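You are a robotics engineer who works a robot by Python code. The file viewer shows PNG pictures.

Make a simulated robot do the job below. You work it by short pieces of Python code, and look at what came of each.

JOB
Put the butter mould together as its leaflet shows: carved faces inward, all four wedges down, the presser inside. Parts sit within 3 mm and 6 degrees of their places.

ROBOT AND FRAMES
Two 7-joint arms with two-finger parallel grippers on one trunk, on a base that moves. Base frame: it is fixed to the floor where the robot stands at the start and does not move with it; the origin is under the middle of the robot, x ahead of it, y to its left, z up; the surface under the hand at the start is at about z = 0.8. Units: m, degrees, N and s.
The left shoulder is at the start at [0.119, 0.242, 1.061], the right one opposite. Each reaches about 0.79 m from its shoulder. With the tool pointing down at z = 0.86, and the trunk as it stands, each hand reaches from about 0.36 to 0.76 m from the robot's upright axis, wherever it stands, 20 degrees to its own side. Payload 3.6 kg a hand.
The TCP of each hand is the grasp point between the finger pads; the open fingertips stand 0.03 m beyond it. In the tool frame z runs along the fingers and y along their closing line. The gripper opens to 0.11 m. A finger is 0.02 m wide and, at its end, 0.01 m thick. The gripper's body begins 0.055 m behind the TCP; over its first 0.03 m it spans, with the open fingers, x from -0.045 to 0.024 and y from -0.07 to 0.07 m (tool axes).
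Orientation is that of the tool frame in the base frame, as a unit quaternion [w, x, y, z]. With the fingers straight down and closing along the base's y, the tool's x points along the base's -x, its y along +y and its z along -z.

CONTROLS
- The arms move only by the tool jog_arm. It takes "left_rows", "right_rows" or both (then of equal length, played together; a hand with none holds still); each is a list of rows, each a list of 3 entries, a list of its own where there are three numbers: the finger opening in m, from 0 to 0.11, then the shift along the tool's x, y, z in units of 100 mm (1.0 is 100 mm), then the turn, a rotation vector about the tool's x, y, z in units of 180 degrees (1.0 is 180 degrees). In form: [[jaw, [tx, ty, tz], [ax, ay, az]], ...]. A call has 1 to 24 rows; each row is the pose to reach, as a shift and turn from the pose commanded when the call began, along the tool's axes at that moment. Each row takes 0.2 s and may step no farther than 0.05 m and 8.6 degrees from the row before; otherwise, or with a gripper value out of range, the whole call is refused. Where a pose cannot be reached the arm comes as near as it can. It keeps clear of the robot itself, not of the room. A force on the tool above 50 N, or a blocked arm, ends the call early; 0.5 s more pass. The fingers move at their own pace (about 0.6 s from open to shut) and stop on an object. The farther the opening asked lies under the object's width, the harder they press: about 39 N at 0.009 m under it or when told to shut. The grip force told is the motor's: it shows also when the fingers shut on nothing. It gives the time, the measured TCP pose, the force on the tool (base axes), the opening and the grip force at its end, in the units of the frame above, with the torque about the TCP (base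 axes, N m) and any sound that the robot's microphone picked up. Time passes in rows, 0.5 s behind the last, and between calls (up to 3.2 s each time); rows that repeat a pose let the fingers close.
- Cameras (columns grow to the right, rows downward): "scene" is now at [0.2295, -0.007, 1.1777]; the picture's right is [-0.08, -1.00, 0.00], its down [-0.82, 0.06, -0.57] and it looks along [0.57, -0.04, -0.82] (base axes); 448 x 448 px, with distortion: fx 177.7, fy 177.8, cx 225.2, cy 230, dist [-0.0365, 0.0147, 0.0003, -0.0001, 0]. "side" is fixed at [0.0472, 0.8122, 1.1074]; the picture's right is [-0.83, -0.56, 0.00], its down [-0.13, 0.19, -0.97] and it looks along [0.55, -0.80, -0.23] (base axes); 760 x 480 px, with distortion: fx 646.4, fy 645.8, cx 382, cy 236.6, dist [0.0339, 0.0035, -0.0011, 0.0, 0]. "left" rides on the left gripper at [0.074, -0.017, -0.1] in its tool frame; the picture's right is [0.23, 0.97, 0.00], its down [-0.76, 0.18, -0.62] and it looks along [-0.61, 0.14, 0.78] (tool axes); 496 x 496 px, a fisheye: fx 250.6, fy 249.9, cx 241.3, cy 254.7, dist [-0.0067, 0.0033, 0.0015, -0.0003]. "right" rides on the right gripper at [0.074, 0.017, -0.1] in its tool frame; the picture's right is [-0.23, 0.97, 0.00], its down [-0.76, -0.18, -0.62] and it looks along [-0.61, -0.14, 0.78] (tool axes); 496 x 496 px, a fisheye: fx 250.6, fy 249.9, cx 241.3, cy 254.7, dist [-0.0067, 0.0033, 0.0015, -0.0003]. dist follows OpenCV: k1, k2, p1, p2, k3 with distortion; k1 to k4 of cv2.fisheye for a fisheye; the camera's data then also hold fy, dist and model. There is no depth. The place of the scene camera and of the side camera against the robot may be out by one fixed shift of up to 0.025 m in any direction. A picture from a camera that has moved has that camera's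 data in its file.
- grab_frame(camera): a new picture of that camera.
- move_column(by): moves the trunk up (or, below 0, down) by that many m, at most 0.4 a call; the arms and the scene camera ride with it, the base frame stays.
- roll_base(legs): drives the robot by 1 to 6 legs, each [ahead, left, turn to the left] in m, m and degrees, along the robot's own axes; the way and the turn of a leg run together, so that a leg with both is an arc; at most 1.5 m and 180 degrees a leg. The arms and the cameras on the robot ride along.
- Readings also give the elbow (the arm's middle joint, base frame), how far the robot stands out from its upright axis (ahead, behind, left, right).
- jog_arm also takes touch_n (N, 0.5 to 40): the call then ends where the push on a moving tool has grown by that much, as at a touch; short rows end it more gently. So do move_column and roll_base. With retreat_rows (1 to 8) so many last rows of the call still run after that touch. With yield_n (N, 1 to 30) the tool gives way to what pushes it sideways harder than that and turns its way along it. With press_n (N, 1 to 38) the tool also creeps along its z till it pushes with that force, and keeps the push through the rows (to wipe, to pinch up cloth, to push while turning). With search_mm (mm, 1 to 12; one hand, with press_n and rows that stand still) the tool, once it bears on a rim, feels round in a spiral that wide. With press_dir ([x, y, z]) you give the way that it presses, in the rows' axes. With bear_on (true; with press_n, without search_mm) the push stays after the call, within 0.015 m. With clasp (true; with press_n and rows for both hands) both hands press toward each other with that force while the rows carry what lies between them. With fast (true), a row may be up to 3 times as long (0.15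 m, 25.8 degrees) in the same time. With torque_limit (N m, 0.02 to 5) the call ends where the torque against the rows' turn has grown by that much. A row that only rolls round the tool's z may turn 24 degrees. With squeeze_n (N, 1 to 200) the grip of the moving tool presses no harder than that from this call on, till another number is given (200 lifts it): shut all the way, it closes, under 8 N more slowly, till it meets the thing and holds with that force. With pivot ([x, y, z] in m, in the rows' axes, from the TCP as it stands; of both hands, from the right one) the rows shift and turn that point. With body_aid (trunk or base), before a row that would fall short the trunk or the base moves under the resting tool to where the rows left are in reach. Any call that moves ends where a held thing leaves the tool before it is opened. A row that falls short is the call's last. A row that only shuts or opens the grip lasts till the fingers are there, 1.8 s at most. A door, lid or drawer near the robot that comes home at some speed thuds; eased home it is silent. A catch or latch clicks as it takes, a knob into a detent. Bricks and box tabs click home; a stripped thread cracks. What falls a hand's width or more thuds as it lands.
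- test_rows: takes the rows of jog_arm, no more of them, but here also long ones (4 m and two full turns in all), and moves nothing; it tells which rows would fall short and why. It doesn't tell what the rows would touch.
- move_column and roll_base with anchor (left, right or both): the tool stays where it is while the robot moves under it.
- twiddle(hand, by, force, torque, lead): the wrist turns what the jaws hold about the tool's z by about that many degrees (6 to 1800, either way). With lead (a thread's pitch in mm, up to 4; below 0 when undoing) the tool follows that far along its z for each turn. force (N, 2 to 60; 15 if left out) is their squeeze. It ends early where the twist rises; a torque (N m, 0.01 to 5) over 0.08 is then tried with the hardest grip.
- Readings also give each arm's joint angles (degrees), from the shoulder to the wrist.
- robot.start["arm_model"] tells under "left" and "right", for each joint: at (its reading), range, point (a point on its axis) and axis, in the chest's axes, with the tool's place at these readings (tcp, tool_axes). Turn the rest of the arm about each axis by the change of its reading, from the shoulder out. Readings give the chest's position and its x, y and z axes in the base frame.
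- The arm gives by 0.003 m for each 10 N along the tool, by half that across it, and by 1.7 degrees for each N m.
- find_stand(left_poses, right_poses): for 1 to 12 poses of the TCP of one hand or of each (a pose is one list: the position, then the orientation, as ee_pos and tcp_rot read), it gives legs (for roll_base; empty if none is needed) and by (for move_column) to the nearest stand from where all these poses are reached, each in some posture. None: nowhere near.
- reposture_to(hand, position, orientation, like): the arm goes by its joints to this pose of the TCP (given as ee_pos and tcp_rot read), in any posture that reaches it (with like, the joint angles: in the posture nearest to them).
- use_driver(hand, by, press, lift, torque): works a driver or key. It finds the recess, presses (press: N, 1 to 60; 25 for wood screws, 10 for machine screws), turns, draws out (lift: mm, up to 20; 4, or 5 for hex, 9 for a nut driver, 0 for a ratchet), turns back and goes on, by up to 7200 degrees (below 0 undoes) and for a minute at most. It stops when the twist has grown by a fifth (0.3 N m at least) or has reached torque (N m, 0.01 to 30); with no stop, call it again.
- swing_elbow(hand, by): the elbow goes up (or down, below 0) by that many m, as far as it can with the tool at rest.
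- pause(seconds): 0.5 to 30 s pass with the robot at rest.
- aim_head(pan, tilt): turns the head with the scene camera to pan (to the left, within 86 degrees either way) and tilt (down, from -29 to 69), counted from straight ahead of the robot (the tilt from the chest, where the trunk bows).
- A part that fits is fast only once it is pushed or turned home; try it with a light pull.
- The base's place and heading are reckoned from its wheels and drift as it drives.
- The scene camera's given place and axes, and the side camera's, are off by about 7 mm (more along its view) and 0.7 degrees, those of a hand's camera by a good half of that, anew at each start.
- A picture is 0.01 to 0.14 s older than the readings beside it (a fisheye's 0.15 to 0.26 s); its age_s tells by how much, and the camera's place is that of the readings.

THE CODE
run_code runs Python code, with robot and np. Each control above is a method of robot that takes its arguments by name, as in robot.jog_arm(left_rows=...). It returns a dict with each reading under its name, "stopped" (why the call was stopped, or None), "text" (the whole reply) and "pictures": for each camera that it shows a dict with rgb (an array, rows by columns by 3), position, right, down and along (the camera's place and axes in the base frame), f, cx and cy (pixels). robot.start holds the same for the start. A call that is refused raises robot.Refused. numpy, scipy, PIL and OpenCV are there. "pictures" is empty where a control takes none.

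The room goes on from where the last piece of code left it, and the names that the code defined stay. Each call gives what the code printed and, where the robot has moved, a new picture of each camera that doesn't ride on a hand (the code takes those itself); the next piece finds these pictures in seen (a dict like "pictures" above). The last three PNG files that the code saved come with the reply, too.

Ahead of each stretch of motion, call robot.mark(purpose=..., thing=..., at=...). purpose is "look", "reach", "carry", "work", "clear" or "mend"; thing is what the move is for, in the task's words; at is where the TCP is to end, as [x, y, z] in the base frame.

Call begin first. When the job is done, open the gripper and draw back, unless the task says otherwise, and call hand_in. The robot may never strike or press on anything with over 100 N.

Request:
begin()

```text
The code runs in /workdir/runs/start0.
time_s: 0.0
left_ee_pos: [0.5219, 0.1649, 1.0872]
left_tcp_rot: [-0.001, 0.001, 1.0, 0.0]
left_contact_force: [0.7, -0.1, 0.0]
left_ft_torque: [0.01, -0.03, -0.03]
left_width: 0.1101
left_grip_force: 0.0
left_joint angles: [139.9, 33.3, -98.0, 90.4, 162.6, -125.5, 102.0]
left_elbow: [0.3506, 0.3903, 1.213]
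right_ee_pos: [0.4564, -0.2283, 1.0772]
right_tcp_rot: [-0.001, 0.0, 1.0, 0.0]
right_contact_force: [0.5, -0.8, 0.5]
right_ft_torque: [-0.03, 0.03, -0.01]
right_width: 0.1096
right_grip_force: 0.0
right_joint angles: [142.1, 49.5, -95.9, 108.9, -106.8, 128.7, -164.7]
right_elbow: [0.3007, -0.4587, 1.1906]
trunk travel left (down, up): [-0.179, 0.584]
robot x, y, heading: [-0.0008, -0.0025, -0.0]
stands out: [0.577, 0.277, 0.458, 0.527]
chest position: [0.0998, 0.0006, 1.0659]
chest axes: [[0.961, 0.0, -0.2765], [0.0, 1.0, 0.0], [0.2765, 0.0, 0.961]]
head pan, tilt: [-4.4, 55.0]
at 0 s; pictures: scene, side
```

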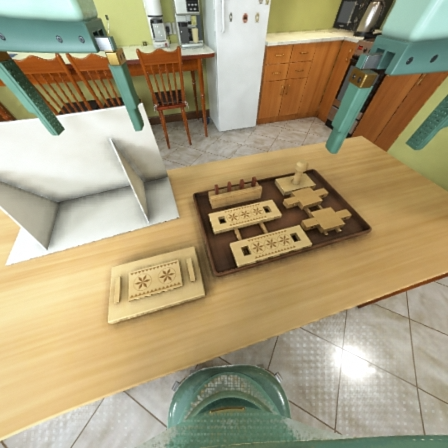

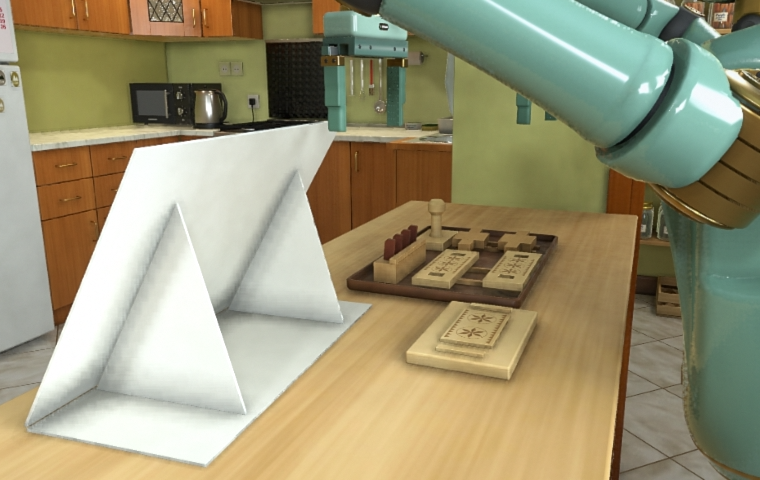

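```python
import cv2, os, json
from PIL import Image
print(os.getcwd())
print({k:(v if k!='pictures' else None) for k,v in robot.start.items() if k not in('text',)})
P={}
for c in ['scene','side','left','right']:
    r=robot.grab_frame(camera=c)
    p=r['pictures'][c]
    P[c]=p
    print(c,{k:v for k,v in p.items() if k!='rgb'})
def up(im,s):
    return Image.fromarray(im).resize((int(im.shape[1]*s),int(im.shape[0]*s)),Image.LANCZOS)
up(P['left']['rgb'],2).save('l.png');up(P['right']['rgb'],2).save('r.png');up(P['scene']['rgb'],2.5).save('s.png')
```

```text
/workdir/runs/start0
{'stopped': None, 'time_s': 0.0, 'left_ee_pos': [0.5219, 0.1649, 1.0872], 'left_tcp_rot': [-0.001, 0.001, 1.0, 0.0], 'left_contact_force': [0.7, -0.1, 0.0], 'left_ft_torque': [0.01, -0.03, -0.03], 'left_width': 0.1101, 'left_grip_force': 0.0, 'left_joint angles': [139.9, 33.3, -98.0, 90.4, 162.6, -125.5, 102.0], 'left_elbow': [0.3506, 0.3903, 1.213], 'right_ee_pos': [0.4564, -0.2283, 1.0772], 'right_tcp_rot': [-0.001, 0.0, 1.0, 0.0], 'right_contact_force': [0.5, -0.8, 0.5], 'right_ft_torque': [-0.03, 0.03, -0.01], 'right_width': 0.1096, 'right_grip_force': 0.0, 'right_joint angles': [142.1, 49.5, -95.9, 108.9, -106.8, 128.7, -164.7], 'right_elbow': [0.3007, -0.4587, 1.1906], 'trunk travel left (down, up)': [-0.179, 0.584], 'robot x, y, heading': [-0.0008, -0.0025, -0.0], 'stands out': [0.577, 0.277, 0.458, 0.527], 'chest position': [0.0998, 0.0006, 1.0659], 'chest axes': [[0.961, 0.0, -0.2765], [0.0, 1.0, 0.0], [0.2765, 0.0, 0.961]], 'head pan, tilt': [-4.4, 55.0], 'pictures': None, 'arm_model': {'left': {'at': [139.9, 33.26, -97.96, 90.39, 162.57, -125.48, 102.03], 'range': [[-66.0, 170.0], [-23.0, 147.0], [-147.0, 147.0], [2.0, 144.0], [-164.0, 164.0], [-164.0, 164.0], [-172.0, 172.0]], 'point':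 [[0.0192, 0.1737, 0.0001], [0.0192, 0.2418, 0.0001], [0.0696, 0.2931, 0.06], [0.2004, 0.3887, 0.2093], [0.2579, 0.3279, 0.2577], [0.3464, 0.165, 0.3208], [0.3615, 0.165, 0.268]], 'axis': [[0.0, -1.0, 0.0], [-0.7653, 0.0, 0.6437], [-0.5382, -0.5485, -0.6399], [0.7091, 0.1157, -0.6956], [-0.4519, 0.8318, -0.3223], [-0.9522, 0.1797, 0.2469], [-0.276, -0.0001, 0.9612]], 'slides': [False, False, False, False, False, False, False], 'tcp': [0.3988, 0.165, 0.1382], 'tool_axes': [[-0.9612, -0.0008, -0.276], [-0.0008, 1.0, -0.0002], [0.276, 0.0001, -0.9612]]}, 'right': {'at': [142.06, 49.51, -95.92, 108.91, -106.78, 128.72, -164.69], 'range': [[-66.0, 170.0], [-23.0, 147.0], [-147.0, 147.0], [2.0, 144.0], [-164.0, 164.0], [-164.0, 164.0], [-172.0, 172.0]], 'point': [[0.0192, -0.1736, 0.0001], [0.0192, -0.2417, 0.0001], [0.0566, -0.3128, 0.0481], [0.1596, -0.4601, 0.1756], [0.2115, -0.396, 0.2259], [0.2873, -0.228, 0.2923], [0.3025, -0.228, 0.2394]], 'axis': [[0.0, -1.0, 0.0], [0.7891, 0.0, -0.6143], [0.3989, -0.7605, 0.5124], [-0.7367, 0.067, 0.6729], [0.3873, 0.8575, 0.3387], [-0.0816, 0.8351, -0.5441], [0.2759, -0.0003, -0.9612]], 'slides': [False, False, False, False, False, False, False], 'tcp': [0.3397, -0.2281, 0.1096], 'tool_axes': [[-0.9612, 0.0, -0.2759], [0.0001, 1.0, -0.0003], [0.2759, -0.0003, -0.9612]]}}}
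scene {'position': array([ 0.2295, -0.007 ,  1.1777]), 'right': array([-0.0761, -0.9971,  0.    ]), 'down': array([-0.8169,  0.0623, -0.5734]), 'along': array([ 0.5718, -0.0436, -0.8193]), 'f': 177.7, 'cx': 225.2, 'cy': 230.0, 'fy': 177.8, 'dist': array([-0.0365,  0.0147,  0.0003, -0.0001,  0.    ]), 'model': 'radial', 'age_s': 0.096}
side {'position': array([0.0472, 0.8122, 1.1074]), 'right': array([-0.8255, -0.5644,  0.    ]), 'down': array([-0.1304,  0.1907, -0.973 ]), 'along': array([ 0.5491, -0.8032, -0.231 ]), 'f': 646.4, 'cx': 382.0, 'cy': 236.6, 'fy': 645.8, 'dist': array([ 0.0339,  0.0035, -0.0011,  0.    ,  0.    ]), 'model': 'radial', 'age_s': 0.118}
left {'position': array([0.4494, 0.1465, 1.1892]), 'right': array([-2.288e-01,  9.735e-01, -4.000e-04]), 'down': array([0.7618, 0.1792, 0.6225]), 'along': array([ 0.6061,  0.1421, -0.7826]), 'f': 250.6, 'cx': 241.3, 'cy': 254.7, 'fy': 249.9, 'dist': array([-0.0067,  0.0033,  0.0015, -0.0003]), 'model': 'fisheye', 'age_s': 0.246}
right {'position': array([ 0.3849, -0.2113,  1.1785]), 'right': array([ 0.2276,  0.9737, -0.0014]), 'down': array([ 0.7623, -0.1773,  0.6225]), 'along': array([ 0.6059, -0.1428, -0.7826]), 'f': 250.6, 'cx': 241.3, 'cy': 254.7, 'fy': 249.9, 'dist': array([-0.0067,  0.0033,  0.0015, -0.0003]), 'model': 'fisheye', 'age_s': 0.222}
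at 0 s; pictures: l.png, r.png, s.png
```

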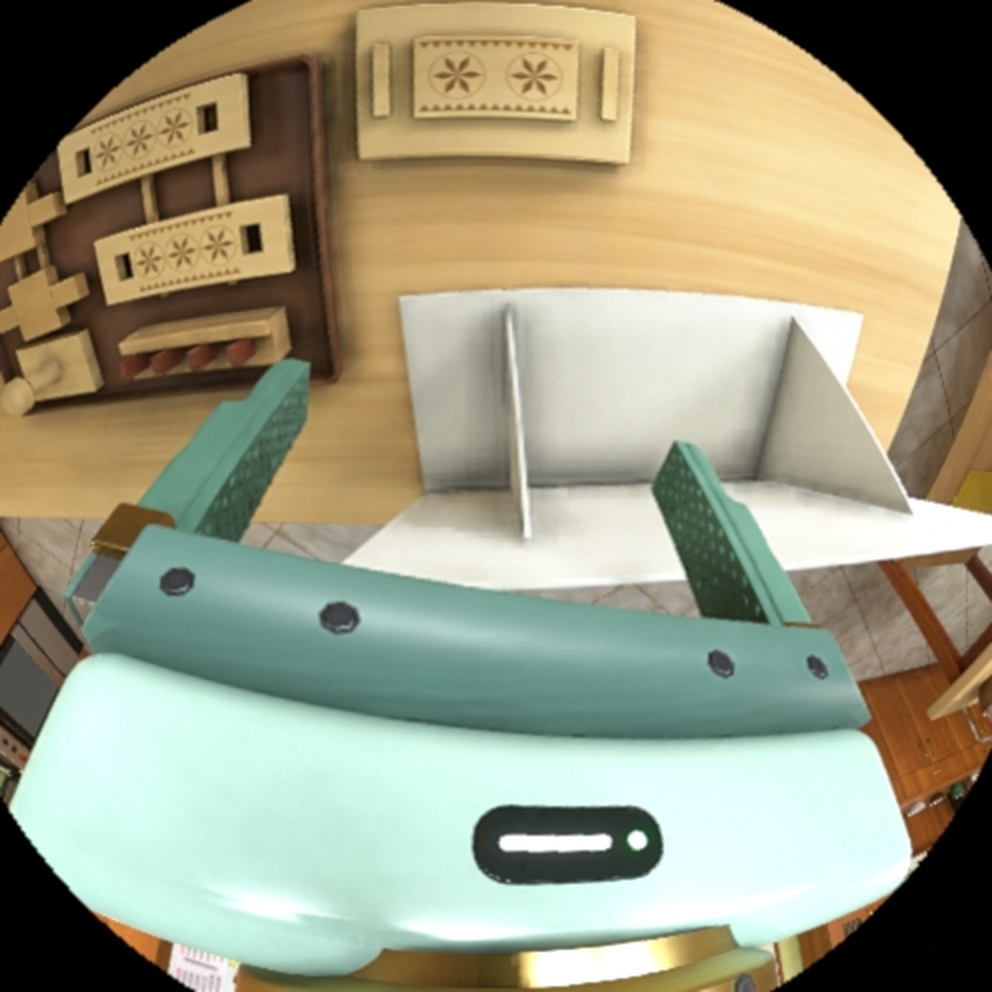

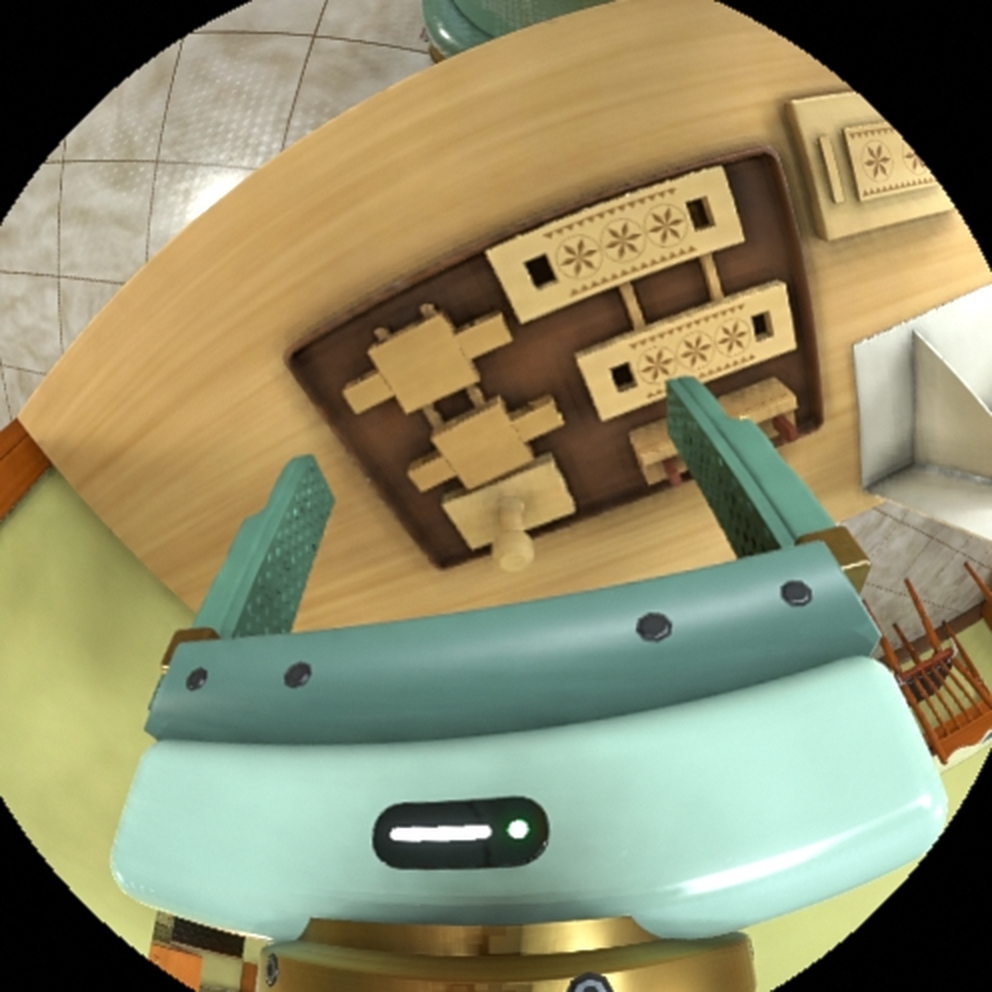

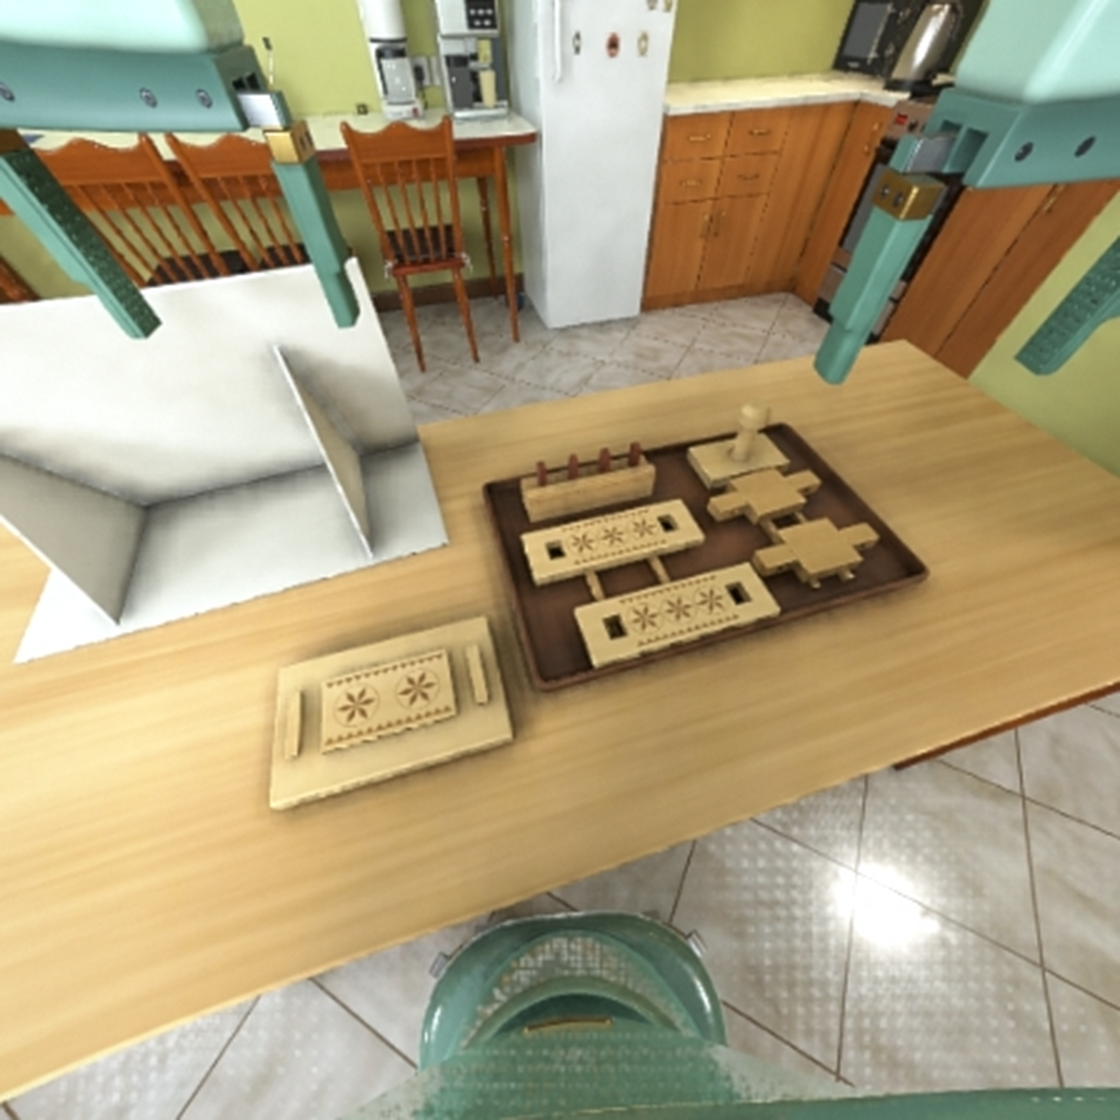

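```python
from scipy.spatial.transform import Rotation as Rot
from scipy.optimize import least_squares
def camR(p): return np.array([p['right'],p['down'],p['along']]).T
def K(p): return np.array([[p['f'],0,p['cx']],[0,p['fy'],p['cy']],[0,0,1.]])
def ray(p,uv):
    uv=np.array(uv,float).reshape(-1,1,2)
    if p['model']=='fisheye':
        x=(uv[:,0,0]-p['cx'])/p['f'];y=(uv[:,0,1]-p['cy'])/p['fy']
        td=np.hypot(x,y);t=td.copy();k=p['dist']
        for i in range(15): t=td/(1+k[0]*t**2+k[1]*t**4+k[2]*t**6+k[3]*t**8)
        s=np.sin(t)/np.maximum(td,1e-9)
        d=np.c_[x*s,y*s,np.cos(t)]
    else:
        n=cv2.undistortPointsIter(uv,K(p),np.array(p['dist']),None,None,(3,50,1e-9)).reshape(-1,2)
        d=np.c_[n,np.ones(len(n))]
    d=d@camR(p).T
    return d/np.linalg.norm(d,axis=1,keepdims=True)
def proj(p,X):
    X=np.array(X,float).reshape(-1,3)
    c=(X-p['position'])@camR(p)
    if p['model']=='fisheye':
        r=np.hypot(c[:,0],c[:,1]);t=np.arctan2(r,c[:,2]);k=p['dist']
        td=t*(1+k[0]*t**2+k[1]*t**4+k[2]*t**6+k[3]*t**8)
        s=td/np.maximum(r,1e-12)
        return np.c_[p['cx']+p['f']*c[:,0]*s,p['cy']+p['fy']*c[:,1]*s]
    x=c[:,0]/c[:,2];y=c[:,1]/c[:,2];r2=x*x+y*y;k1,k2,p1,p2,k3=p['dist']
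    g=1+k1*r2+k2*r2**2+k3*r2**3
    xd=x*g+2*p1*x*y+p2*(r2+2*x*x);yd=y*g+p1*(r2+2*y*y)+2*p2*x*y
    return np.c_[p['cx']+p['f']*xd,p['cy']+p['fy']*yd]
def onz(p,uv,z):
    d=ray(p,uv);t=(z-p['position'][2])/d[:,2]
    return p['position']+d*t[:,None]
def tri(obs):
    A=np.zeros((3,3));b=np.zeros(3)
    for p,uv in obs:
        d=ray(p,uv)[0];M=np.eye(3)-np.outer(d,d);A+=M;b+=M@p['position']
    X=np.linalg.solve(A,b)
    return X,[float(np.round(np.linalg.norm(np.cross(X-p['position'],ray(p,uv)[0]))*1000,1)) for p,uv in obs]
def crop(p,x0,y0,x1,y1,s,name,grid=10,pts=None):
    im=p['rgb'][y0:y1,x0:x1]
    im=cv2.resize(im,None,fx=s,fy=s,interpolation=cv2.INTER_CUBIC).copy()
    if grid:
        for x in range((x0//grid+1)*grid,x1,grid):
            X=int((x-x0+.5)*s);cv2.line(im,(X,0),(X,8),(0,0,255),1)
            if x%(2*grid)==0: cv2.putText(im,str(x),(X-12,20),0,.4,(0,0,255),1)
        for y in range((y0//grid+1)*grid,y1,grid):
            Y=int((y-y0+.5)*s);cv2.line(im,(0,Y),(8,Y),(0,0,255),1)
            if y%(2*grid)==0: cv2.putText(im,str(y),(10,Y+4),0,.4,(0,0,255),1)
    if pts is not None:
        for u,v in pts: cv2.circle(im,(int((u-x0+.5)*s),int((v-y0+.5)*s)),2,(255,0,0),-1)
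    Image.fromarray(im).save(name)
def ortho(p,x0,x1,y0,y1,z,res=0.0005,name=None,ang=0,org=(0,0),grid=0.02):
    # picture: up = +x, left = +y (in a frame turned by ang about org)
    xs=np.arange(x1,x0,-res);ys=np.arange(y1,y0,-res)
    Y,X=np.meshgrid(ys,xs);c,s=np.cos(np.radians(ang)),np.sin(np.radians(ang))
    W=np.c_[org[0]+c*X.ravel()-s*Y.ravel(),org[1]+s*X.ravel()+c*Y.ravel(),np.full(X.size,z)]
    uv=proj(p,W).astype(np.float32)
    im=cv2.remap(p['rgb'],uv[:,0].reshape(X.shape),uv[:,1].reshape(X.shape),cv2.INTER_CUBIC).copy()
    if grid:
        for x in np.arange(np.ceil(x0/grid)*grid,x1,grid):
            r=int(round((x1-x)/res));cv2.line(im,(0,r),(10,r),(0,0,255),1);cv2.putText(im,'%.0f'%(x*1000),(12,r+4),0,.4,(0,0,255),1)
        for y in np.arange(np.ceil(y0/grid)*grid,y1,grid):
            r=int(round((y1-y)/res));cv2.line(im,(r,0),(r,10),(0,0,255),1);cv2.putText(im,'%.0f'%(y*1000),(r-12,22),0,.4,(0,0,255),1)
    if name: Image.fromarray(im).save(name)
    return im
np.set_printoptions(precision=4,suppress=True,linewidth=160)
crop(P['side'],330,180,580,400,5,'a.png')
crop(P['scene'],190,150,380,285,7,'b.png')
crop(P['right'],130,60,430,300,4,'c.png')
```

```text
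at 0 s; pictures: a.png, b.png, c.png
```

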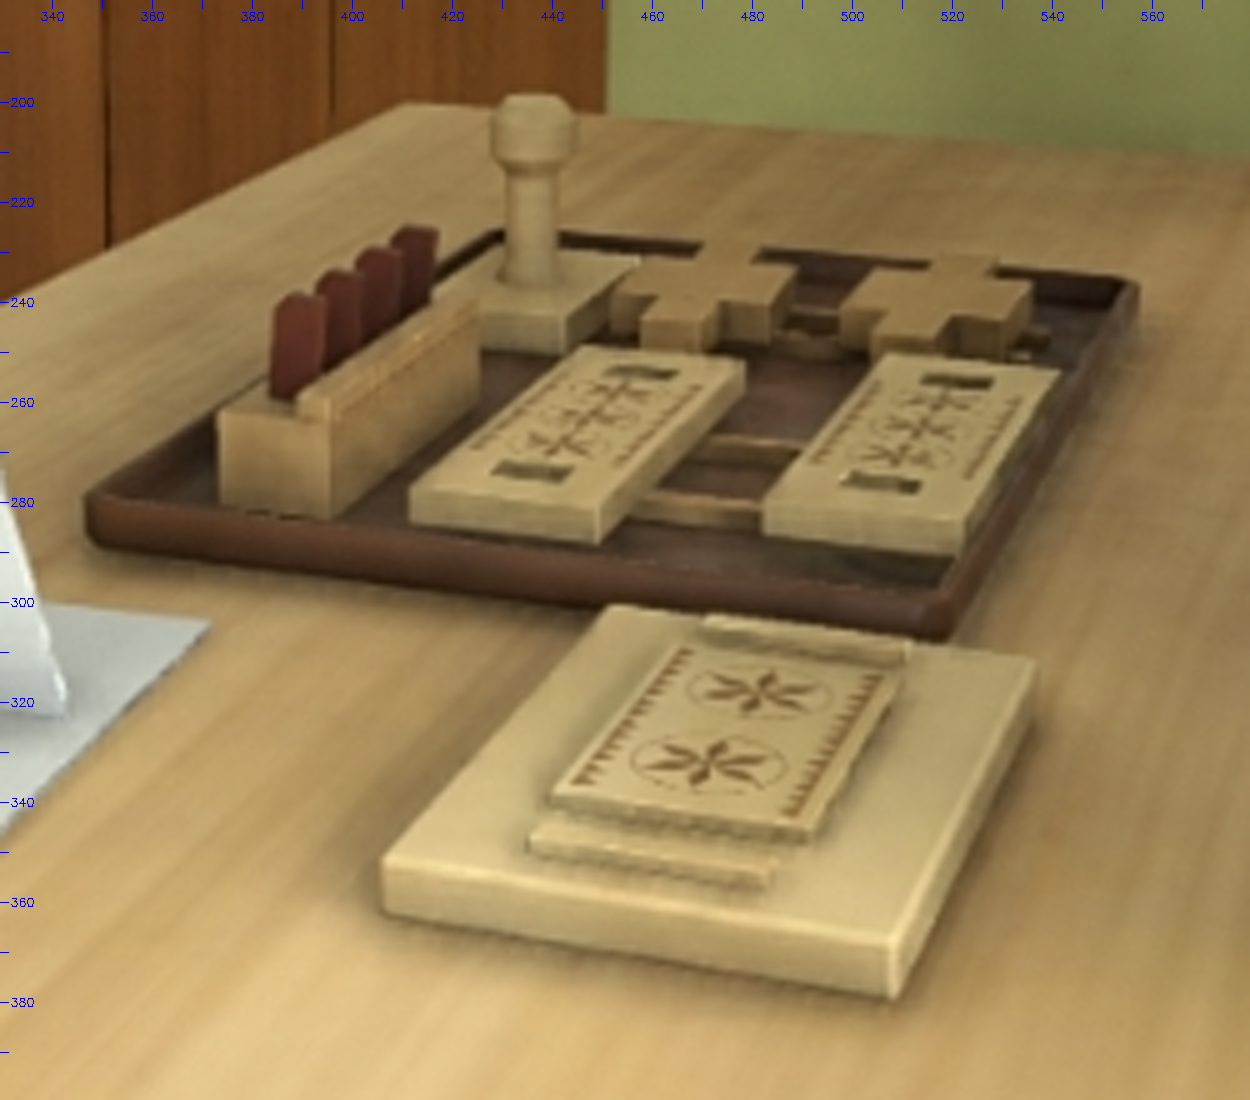

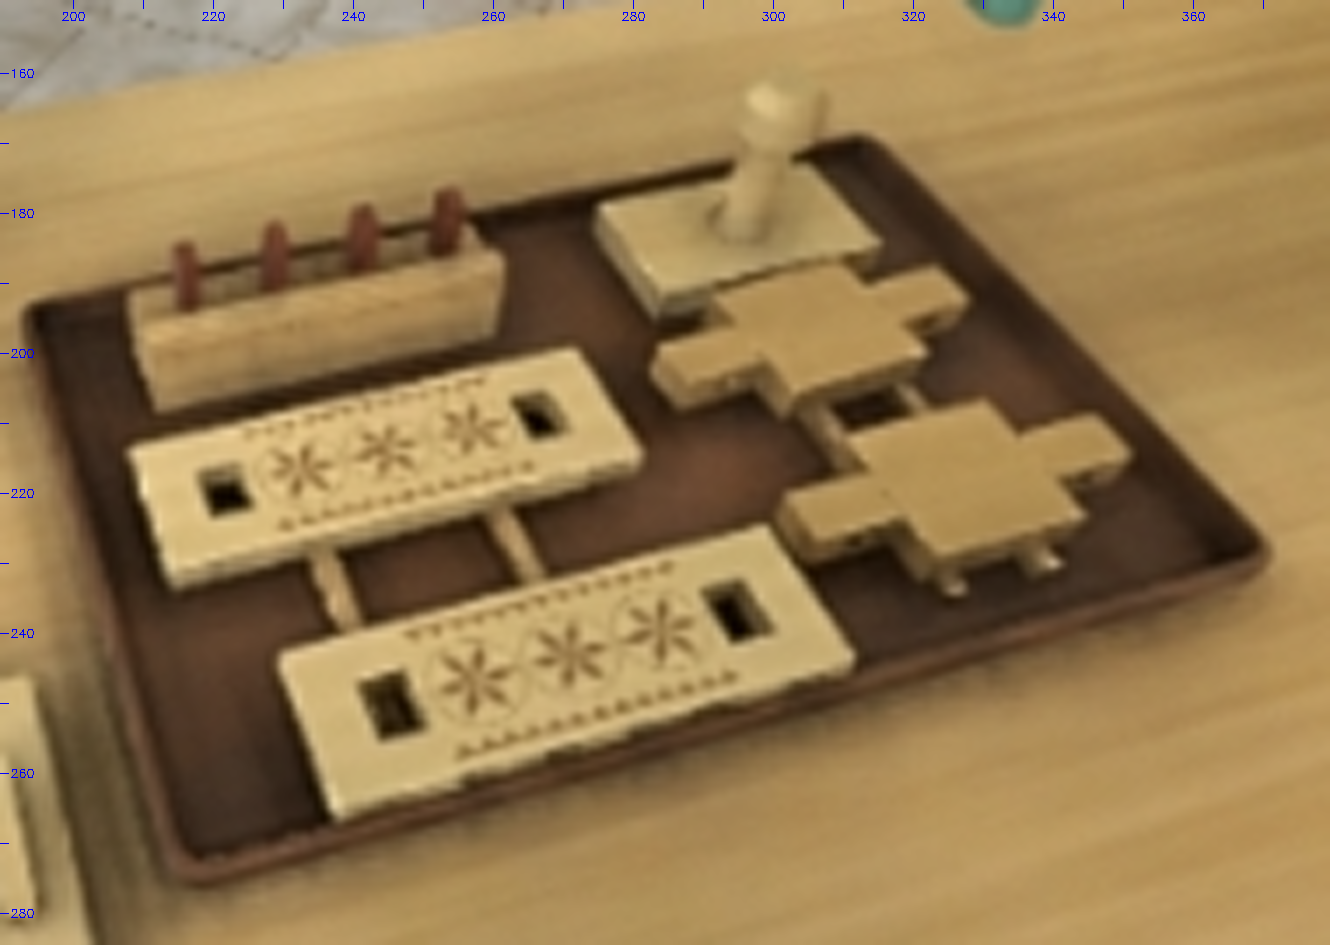

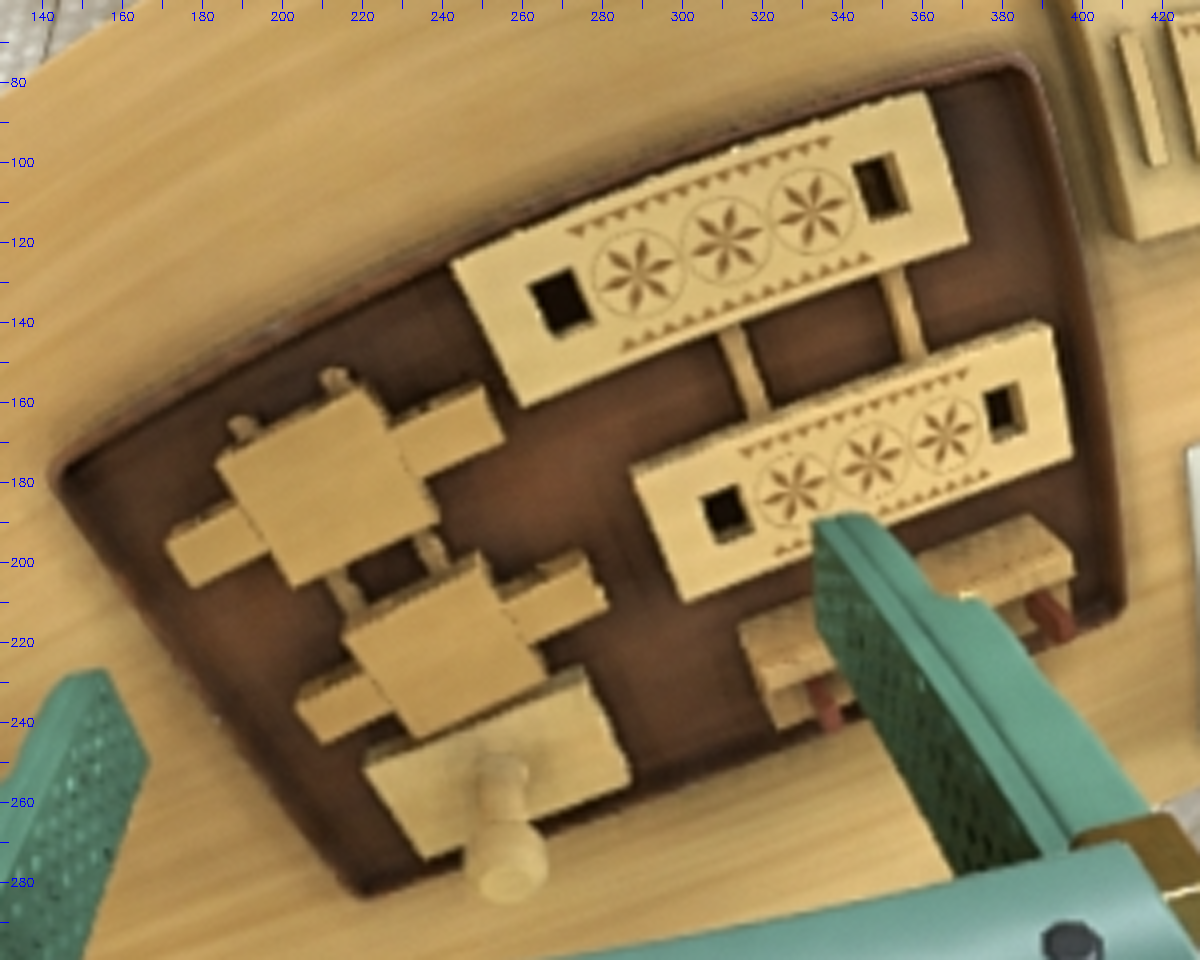

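```python
crop(P['left'],160,0,340,100,7,'a.png')
crop(P['scene'],100,235,220,335,9,'b.png')
# leaflet
print('top right corner',tri([(P['scene'],(142,103)),(P['side'],(338,121))]))
print('foot near right',tri([(P['scene'],(179,217.5)),(P['side'],(372,304)),(P['left'],(200,148))]))
print('foot near left',tri([(P['scene'],(6,265)),(P['side'],(206,466)),(P['left'],(431,158))]))
print('foot far right',onz(P['scene'],(167,176),0.8), onz(P['left'],(213,246),0.8))
print('foot far left',onz(P['side'],(27,431),0.8))
print('top left', ray(P['side'],(133,149)))
a=ortho(P['right'],0.32,0.72,-0.42,0.04,0.82,0.0005,'c.png')
```

```text
top right corner (array([0.5979, 0.1116, 1.0561]), [1.2, 1.2])
foot near right (array([0.5532, 0.1003, 0.7978]), [6.1, 3.8, 6.6])
foot near left (array([0.4384, 0.5015, 0.7988]), [7.5, 2.6, 9.0])
foot far right [[0.7262 0.1491 0.8   ]] [[0.7423 0.1588 0.8   ]]
foot far left [[0.6128 0.5521 0.8   ]]
top left [[ 0.818  -0.5678 -0.0926]]
at 0 s; pictures: a.png, b.png, c.png
```

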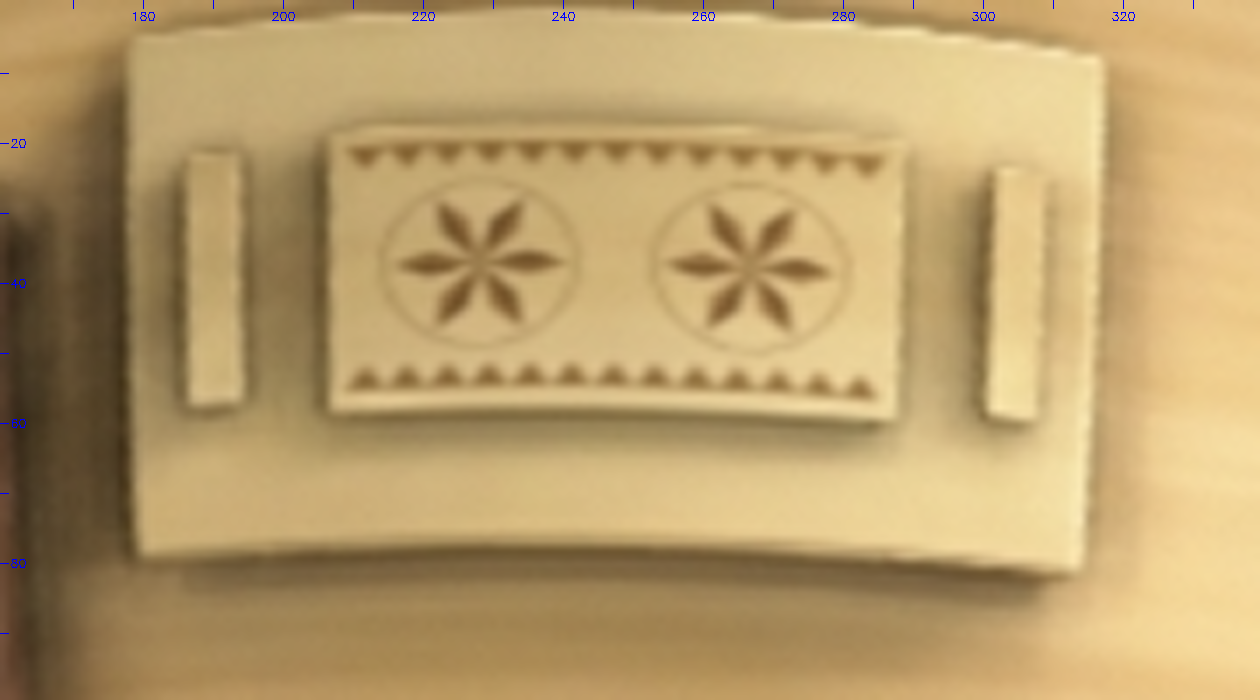

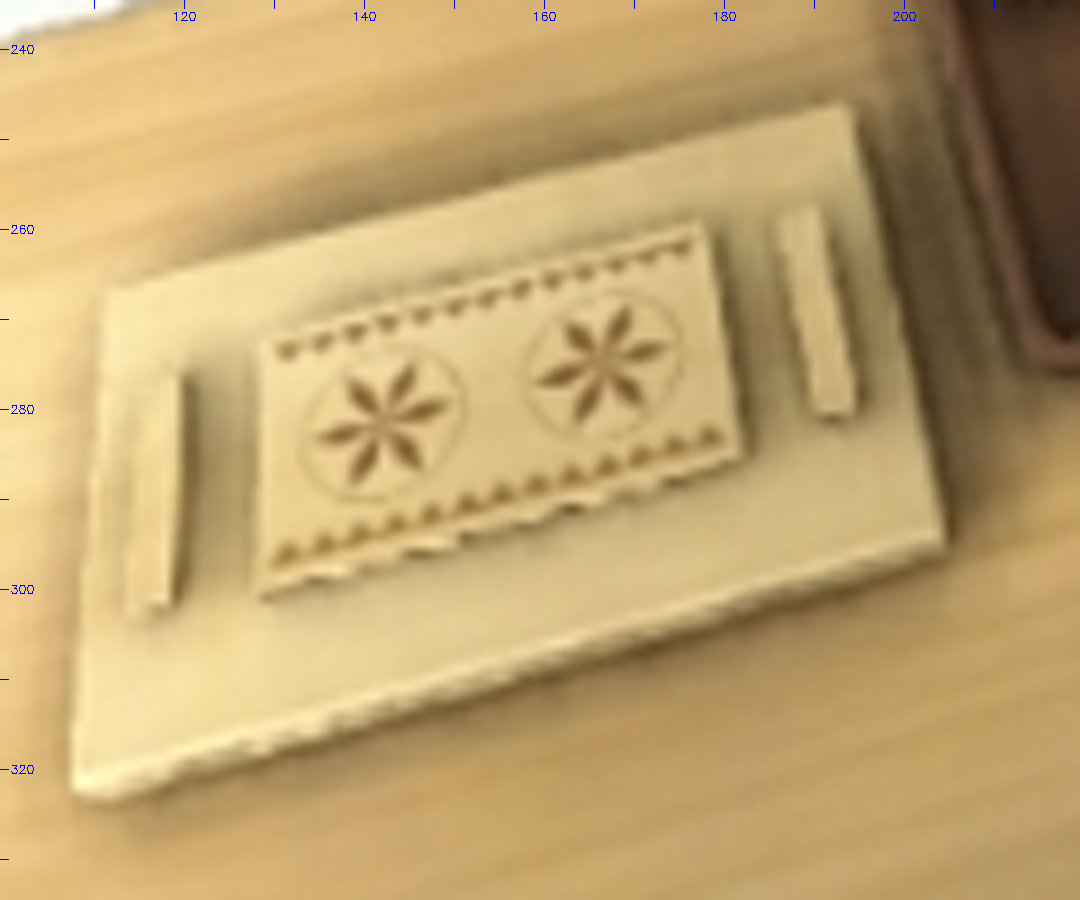

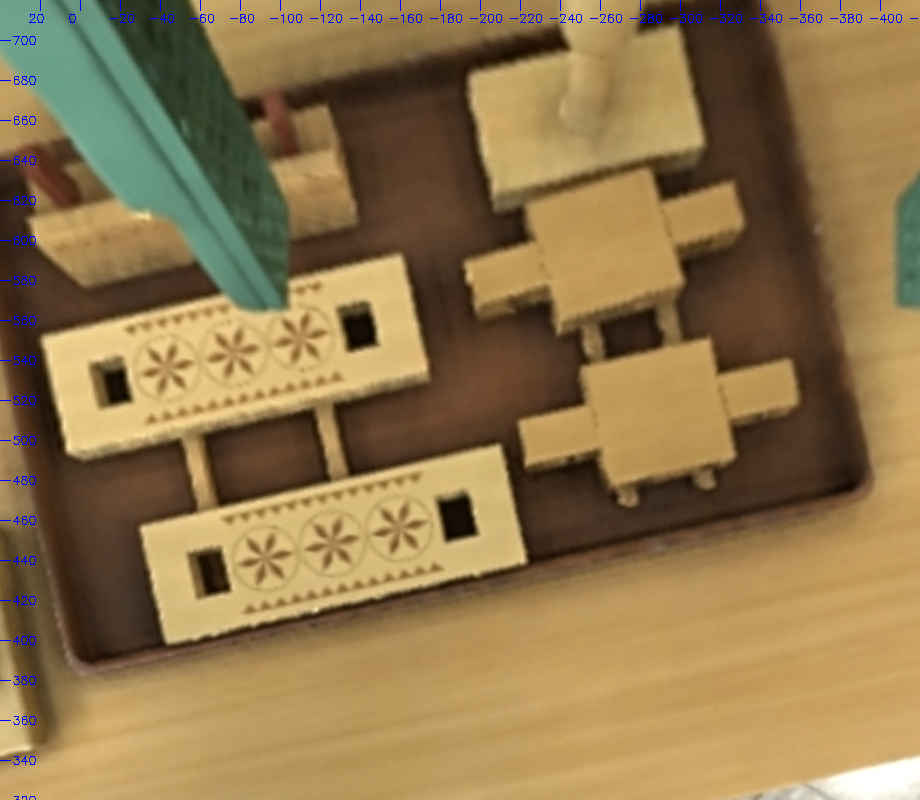

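```python
AM=robot.start['arm_model']
ST=dict(robot.start)
def q2R(q): return Rot.from_quat([q[1],q[2],q[3],q[0]]).as_matrix()
def R2q(R):
    x,y,z,w=Rot.from_matrix(R).as_quat();return [float(w),float(x),float(y),float(z)]
def chest(st=None):
    st=st or ST
    return np.array(st['chest position']),np.array(st['chest axes']).T
def fk(h,q,st=None,allp=False):
    m=AM[h];R=np.eye(3);t=np.zeros(3);pts=[]
    for i in range(7):
        a=np.array(m['axis'][i]);a=a/np.linalg.norm(a);p=np.array(m['point'][i])
        pts.append(R@p+t)
        Ri=Rot.from_rotvec(a*np.radians(q[i]-m['at'][i])).as_matrix()
        t=t+R@(p-Ri@p);R=R@Ri
    cp,cR=chest(st)
    pos=cp+cR@(R@np.array(m['tcp'])+t);Rt=cR@R@np.array(m['tool_axes']).T
    if allp: return pos,Rt,np.array([cp+cR@x for x in pts])
    return pos,Rt
for h in('left','right'):
    print(fk(h,ST[h+'_joint angles'],allp=True))
print(robot.find_stand.__doc__)
def tool(zdir,xdir=None,ydir=None):
    z=np.array(zdir,float);z/=np.linalg.norm(z)
    if xdir is not None:
        x=np.array(xdir,float);x-=z*(x@z);x/=np.linalg.norm(x);y=np.cross(z,x)
    else:
        y=np.array(ydir,float);y-=z*(y@z);y/=np.linalg.norm(y);x=np.cross(y,z)
    return np.array([x,y,z]).T
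def ik(h,pos,R,q0,st=None,w=0.002):
    rg=np.array(AM[h]['range']);q0=np.clip(np.array(q0,float),rg[:,0]+1.01,rg[:,1]-1.01)
    def f(q):
        p,Rr=fk(h,q,st)
        return np.r_[(p-pos)*1000,Rot.from_matrix(R.T@Rr).as_rotvec()*300,(q-q0)*w]
    s=least_squares(f,q0,bounds=(rg[:,0]+1,rg[:,1]-1),max_nfev=60)
    e=f(s.x)
    return s.x,np.linalg.norm(e[:3]),np.degrees(np.linalg.norm(e[3:6])/300)
```

```text
(array([0.5212, 0.166 , 1.0883]), array([[-1.    , -0.0008, -0.0013],
       [-0.0008,  1.    ,  0.0003],
       [ 0.0013,  0.0002, -1.    ]]), array([[0.1183, 0.1743, 1.0607],
       [0.1183, 0.2424, 1.0607],
       [0.1832, 0.2938, 1.1043],
       [0.3502, 0.3895, 1.2116],
       [0.4189, 0.3287, 1.2421],
       [0.5215, 0.1659, 1.2782],
       [0.5214, 0.1659, 1.2233]]))
(array([ 0.4567, -0.2274,  1.0776]), array([[-1.    , -0.0004,  0.0009],
       [-0.0004,  1.    , -0.0002],
       [-0.0009, -0.0002, -1.    ]]), array([[ 0.1183, -0.173 ,  1.0607],
       [ 0.1183, -0.2411,  1.0607],
       [ 0.1675, -0.3122,  1.0965],
       [ 0.3017, -0.4595,  1.1907],
       [ 0.3654, -0.3954,  1.2247],
       [ 0.4565, -0.2274,  1.2677],
       [ 0.4566, -0.2273,  1.2127]]))
None
at 0 s; pictures: none, as the robot has not moved
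```

```python
print('near edge',onz(P['scene'],[(0,440),(200,360),(448,273)],0.8))
print('left end',onz(P['left'],[(482,110),(465,160),(445,222)],0.8))
print('far edge',onz(P['scene'],[(170,169),(361,136)],0.8))
print('base front',onz(P['scene'],[(226,365)],0.25),onz(P['scene'],[(226,365)],0.15))
print('side: table corner',onz(P['side'],[(637,216),(610,478),(412,201)],0.8))
CAMT={'left':(np.array([0.074,-0.017,-0.1]),),'right':(np.array([0.074,0.017,-0.1]),)}
HC={}
for h in('left','right'):
    p=P[h];Rt=q2R(ST[h+'_tcp_rot']);t=np.array(ST[h+'_ee_pos'])
    HC[h]=(Rt.T@(p['position']-t),Rt.T@camR(p));print(h,HC[h])
def vcam(h,pos,R):
    p=dict(P[h]);p['position']=pos+R@HC[h][0];C=R@HC[h][1]
    p['right'],p['down'],p['along']=C.T;return p
LB=np.array([[0.732,0.152,0.8],[0.613,0.552,0.8],[0.481,0.513,1.056],[0.598,0.112,1.056]])
ln=np.cross(LB[1]-LB[0],LB[3]-LB[0]);ln/=np.linalg.norm(ln);print(ln)
def lpt(a,b): return LB[0]+a*(LB[1]-LB[0])+b*(LB[3]-LB[0])
G=np.array([lpt(a,b) for a in(0.04,.5,.96) for b in(0.04,.5,.96)])
def ldist(X):
    e1=LB[1]-LB[0];e2=LB[3]-LB[0]
    a=np.clip((X-LB[0])@e1/(e1@e1),0,1);b=np.clip((X-LB[0])@e2/(e2@e2),0,1)
    return np.linalg.norm(X-(LB[0]+np.outer(a,e1)+np.outer(b,e2)),axis=1)
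def armpts(h,q,st=None):
    pos,R,J=fk(h,q,st,True)
    pts=[];rad=[]
    for a,b,r in((2,3,.06),(3,4,.055),(4,5,.05),(5,6,.05)):
        for s in np.linspace(0,1,5): pts.append(J[a]+s*(J[b]-J[a]));rad.append(r)
    for l,r in(([0,0,-.1],.05),([0,.05,-.08],.04),([0,-.05,-.08],.04),([0,.06,0],.015),([0,-.06,0],.015),([0,.06,.03],.01),([0,-.06,.03],.01),([.074,0,-.11],.03)):
        pts.append(pos+R@np.array(l));rad.append(r)
    return np.array(pts),np.array(rad),pos,R
def score(q,st):
    pts,rad,pos,R=armpts('left',q,st)
    p=vcam('left',pos,R);uv=proj(p,G)
    e1=(LB[1]-LB[0])/0.417*0.001;e2=(LB[3]-LB[0])/0.29*0.001
    r1=np.linalg.norm(proj(p,G+e1)-uv,axis=1);r2=np.linalg.norm(proj(p,G+e2)-uv,axis=1)
    out=np.r_[np.maximum(0,uv[:,1]-(265+uv[:,0]*0.1)),np.maximum(0,8-uv[:,1]),np.maximum(0,np.hypot(uv[:,0]-241,uv[:,1]-255)-255),np.maximum(0,8-uv[:,0]),np.maximum(0,uv[:,0]-488)]
    cl=np.maximum(0,0.04-(ldist(pts)-rad))
    side=max(0,0.03-(p['position']-LB[0])@ln)
    return np.r_[1/np.maximum(r1,.05),1/np.maximum(r2,.05),out*0.1,cl*300,side*500]
rg=np.array(AM['left']['range']);q0=np.array(ST['left_joint angles'])
rng=np.random.default_rng(0)
for dx,dz in((0,0),(0.08,0),(0,0.1)):
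    st=dict(ST);st['chest position']=np.array(ST['chest position'])+[dx,0,dz]
    res=[]
    for k in range(12):
        qi=np.clip(q0+rng.normal(0,50,7)*(k>0),rg[:,0]+6,rg[:,1]-6)
        s=least_squares(lambda q:np.r_[score(q,st),(q-q0)*0.004],qi,bounds=(rg[:,0]+5,rg[:,1]-5),max_nfev=60)
        res.append((s.cost,s.x))
    res.sort(key=lambda x:x[0])
    for c,q in res[:3]:
        pos,R=fk('left',q,st);print(dx,dz,round(c,1),q.round(),pos,'z',R[:,2],'x',R[:,0],'mm/px',score(q,st)[:18].mean().round(2),score(q,st)[:18].max().round(2))
```

```text
near edge [[ 0.1581  0.3161  0.8   ]
 [ 0.2223  0.0374  0.8   ]
 [ 0.337  -0.5197  0.8   ]]
left end [[0.2833 0.5979 0.8   ]
 [0.402  0.6085 0.8   ]
 [0.55   0.6504 0.8   ]]
far edge [[ 0.7635  0.1431  0.8   ]
 [ 0.9369 -0.6418  0.8   ]]
base front [[ 0.1863 -0.0071  0.25  ]] [[ 0.1816 -0.0071  0.15  ]]
side: table corner [[ 0.3991 -0.7696  0.8   ]
 [ 0.1572  0.3294  0.8   ]
 [ 0.9448 -0.6433  0.8   ]]
left (array([ 0.0727, -0.0185, -0.1019]), array([[ 0.2307, -0.7602, -0.6074],
       [ 0.973 ,  0.1807,  0.1433],
       [ 0.0009, -0.624 ,  0.7814]]))
right (array([ 0.0717,  0.017 , -0.1012]), array([[-0.2276, -0.7611, -0.6075],
       [ 0.9737, -0.1773, -0.1428],
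       [ 0.0009, -0.624 ,  0.7814]]))
[0.8412 0.2502 0.4794]
0 0 21.8 [ 127.   40.  -89.   62.  159. -142.  -85.] [0.6091 0.3262 1.0621] z [-0.0459 -0.0793 -0.9958] x [ 0.9681  0.2425 -0.0639] mm/px 1.44 2.64
0 0 40.6 [ 124.   14.  -71.    8.  159. -159.  113.] [0.6606 0.2896 1.0756] z [-0.0931 -0.3259 -0.9408] x [-0.7237 -0.6268  0.2887] mm/px 1.85 4.14
0 0 40.6 [ 124.   14.  -71.    8.  159. -159.  113.] [0.6606 0.2896 1.0756] z [-0.0931 -0.3259 -0.9408] x [-0.7237 -0.6268  0.2887] mm/px 1.85 4.14
0.08 0 22.8 [ 146.   54. -111.   91.  159. -124.  -87.] [0.6064 0.328  1.0632] z [-0.0022 -0.065  -0.9979] x [ 0.9691  0.2462 -0.0182] mm/px 1.47 2.76
0.08 0 36.3 [ 127.   31.  -56.    7.  159. -159.  128.] [0.7113 0.4151 1.1185] z [ 0.1367 -0.6075 -0.7825] x [-0.4117 -0.7534  0.5129] mm/px 1.81 3.09
0.08 0 36.3 [ 127.   31.  -56.    7.  159. -159.  128.] [0.7113 0.4151 1.1185] z [ 0.1367 -0.6074 -0.7826] x [-0.4117 -0.7534  0.5128] mm/px 1.81 3.09
0 0.1 17.6 [ 110.   33.  -80.   49.  159. -151.  -85.] [0.6237 0.3185 1.0531] z [-0.2716 -0.1216 -0.9547] x [ 0.931   0.2185 -0.2927] mm/px 1.32 2.09
0 0.1 17.6 [ 110.   33.  -80.   49.  159. -151.  -85.] [0.6236 0.3186 1.0531] z [-0.2716 -0.1216 -0.9547] x [ 0.9309  0.2185 -0.2926] mm/px 1.32 2.09
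0 0.1 17.7 [ 109.   34.  -78.   50.  158. -151.  -84.] [0.6232 0.3181 1.0533] z [-0.2614 -0.1281 -0.9567] x [ 0.934   0.2167 -0.2842] mm/px 1.32 2.11
at 0 s; pictures: none, as the robot has not moved
```

```python
import time
t0=time.time()
def score2(q,st):
    s=score(q,st); s[18:18+45]*=4; return s
for dx,dz in((0,0),(0,0.04)):
    st=dict(ST);st['chest position']=np.array(ST['chest position'])+[dx,0,dz]
    res=[]
    for k in range(40):
        qi=rng.uniform(rg[:,0]+6,rg[:,1]-6); qi[:4]=[120,35,-85,50]+rng.normal(0,15,4); qi=np.clip(qi,rg[:,0]+6,rg[:,1]-6)
        s=least_squares(lambda q:np.r_[score2(q,st),(q-q0)*0.002],qi,bounds=(rg[:,0]+5,rg[:,1]-5),max_nfev=40)
        res.append((s.cost,s.x))
        if time.time()-t0>100: break
    res.sort(key=lambda x:x[0]);last=-1
    for c,q in res[:14]:
        if c-last<0.3: continue
        last=c
        pos,R=fk('left',q,st);print(dx,dz,round(c,1),q.round(),pos,'z',R[:,2],'x',R[:,0],'mm/px',score(q,st)[:18].mean().round(2),score(q,st)[:18].max().round(2),score(q,st)[18:63].max().round(2))
print(time.time()-t0)
```

```text
0 0 18.4 [ 136.   28. -124.   43. -102.  140.  -30.] [0.6158 0.3237 1.0605] z [-0.2186 -0.1474 -0.9646] x [ 0.9478  0.2033 -0.2459] mm/px 1.36 2.26 0.04
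0 0 19.1 [ 135.   32. -115.   48. -108.  138.  -24.] [0.6134 0.3233 1.0629] z [-0.1761 -0.1448 -0.9737] x [ 0.9554  0.213  -0.2045] mm/px 1.38 2.36 0.03
0 0 21.0 [ 125.   38.  -88.   50. -136.  152.  -27.] [0.6115 0.3425 1.0645] z [-0.1286 -0.1989 -0.9716] x [ 0.9397  0.2886 -0.1835] mm/px 1.41 2.37 0.19
0 0 23.3 [ 142.   42. -115.   69.  159. -120. -102.] [0.6007 0.3311 1.0705] z [ 0.0218 -0.0917 -0.9956] x [ 0.9728  0.2319 -0.    ] mm/px 1.5 2.91 0.08
0 0 24.3 [ 128.   31.  -87.   49.  159. -146.  -87.] [0.6363 0.298  1.0913] z [-0.0132 -0.0751 -0.9971] x [ 0.978   0.2066 -0.0285] mm/px 1.56 2.7 0.13
0 0 29.4 [ 131.   55.  -90.   75. -115.  122.    5.] [0.5926 0.3721 1.0828] z [ 0.1908 -0.2232 -0.956 ] x [0.9071 0.4123 0.0848] mm/px 1.66 2.98 0.06
0 0 30.1 [ 146.   47. -126.   45. -146. -156. -122.] [0.5462 0.4136 1.1219] z [-0.1642 -0.5327 -0.8302] x [ 0.9665 -0.2554 -0.0272] mm/px 1.65 2.81 0.42
0 0 32.3 [127.  22. -23.  13. 154. 155. -44.] [0.6601 0.3798 1.1423] z [ 0.1836 -0.3254 -0.9276] x [ 0.8623  0.5063 -0.0069] mm/px 1.8 2.74 0.14
0 0 33.4 [ 146.   59. -111.   83. -100.  104.   14.] [0.5849 0.3746 1.0864] z [ 0.3004 -0.2072 -0.9311] x [0.8881 0.4168 0.1938] mm/px 1.75 3.26 0.21
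0 0 41.5 [ 130.   31. -126.   15. -140. -157.   98.] [0.6209 0.3921 1.0802] z [-0.072  -0.5556 -0.8284] x [-0.7712 -0.4957  0.3995] mm/px 1.9 4.34 0.14
0 0 42.1 [ 130.   34. -118.   21.  -98.  151.  151.] [0.6194 0.3928 1.08  ] z [-0.0659 -0.5579 -0.8273] x [-0.7743 -0.4944  0.395 ] mm/px 1.91 4.37 0.09
0 0.04 18.7 [ 126.   36. -100.   52. -121.  141.  -22.] [0.6149 0.3224 1.0616] z [-0.1997 -0.1508 -0.9682] x [ 0.9505  0.2103 -0.2287] mm/px 1.37 2.3 0.03
0 0.04 21.3 [ 123.    5.   94.    7.  -22. -159. -104.] [0.658  0.3086 1.0857] z [-0.1614 -0.1335 -0.9778] x [ 0.9395  0.2828 -0.1937] mm/px 1.48 2.26 0.09
0 0.04 22.2 [ 129.   45.  -99.   64. -112.  128.   -8.] [0.6039 0.3441 1.0739] z [-0.0588 -0.2049 -0.9771] x [ 0.9546  0.2749 -0.1151] mm/px 1.47 2.6 0.01
0 0.04 23.1 [ 120.   25.  -72.   31.  155. -156.  -86.] [0.6573 0.3206 1.0991] z [-0.0721 -0.1882 -0.9795] x [ 0.9476  0.2935 -0.1262] mm/px 1.54 2.41 0.11
0 0.04 23.6 [ 142.   45. -120.   73.  -95.  110.    2.] [0.5998 0.3372 1.071 ] z [ 0.0232 -0.1155 -0.9931] x [ 0.9673  0.2537 -0.007 ] mm/px 1.51 2.87 0.03
0 0.04 23.9 [ 122.   21.  -70.   20.  150. -155.  -91.] [0.664  0.3268 1.1052] z [-0.0564 -0.214  -0.9752] x [ 0.9385  0.322  -0.125 ] mm/px 1.57 2.41 0.13
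0 0.04 28.6 [ 125.   57.  -89.   72. -109.  119.    4.] [0.5942 0.3762 1.0897] z [ 0.1257 -0.3335 -0.9343] x [ 0.9117  0.4102 -0.0237] mm/px 1.64 2.78 0.08
0 0.04 29.7 [ 132.  -10.   95.   63.  -60. -137.  162.] [0.5759 0.4115 1.1157] z [-0.034  -0.1106 -0.9933] x [ 0.9618 -0.2738 -0.0024] mm/px 1.69 3.03 0.03
0 0.04 30.6 [ 116.   58.  -74.   84.  138. -123.  -85.] [0.5902 0.3671 1.0853] z [ 0.2276 -0.1587 -0.9608] x [0.898  0.4158 0.144 ] mm/px 1.7 3.21 0.12
0 0.04 32.9 [ 110.   61.  -66.   91.  132. -122.  -87.] [0.5829 0.3656 1.0839] z [ 0.3085 -0.1415 -0.9407] x [0.9001 0.3634 0.2405] mm/px 1.75 3.48 0.04
0 0.04 35.5 [ 138.   58. -108.   54. -111.  135.  -71.] [0.5598 0.4808 1.1041] z [ 0.0363 -0.3504 -0.9359] x [ 0.9237 -0.3457  0.1652] mm/px 1.83 3.17 0.01
25.43996024131775
at 0 s; pictures: none, as the robot has not moved
```

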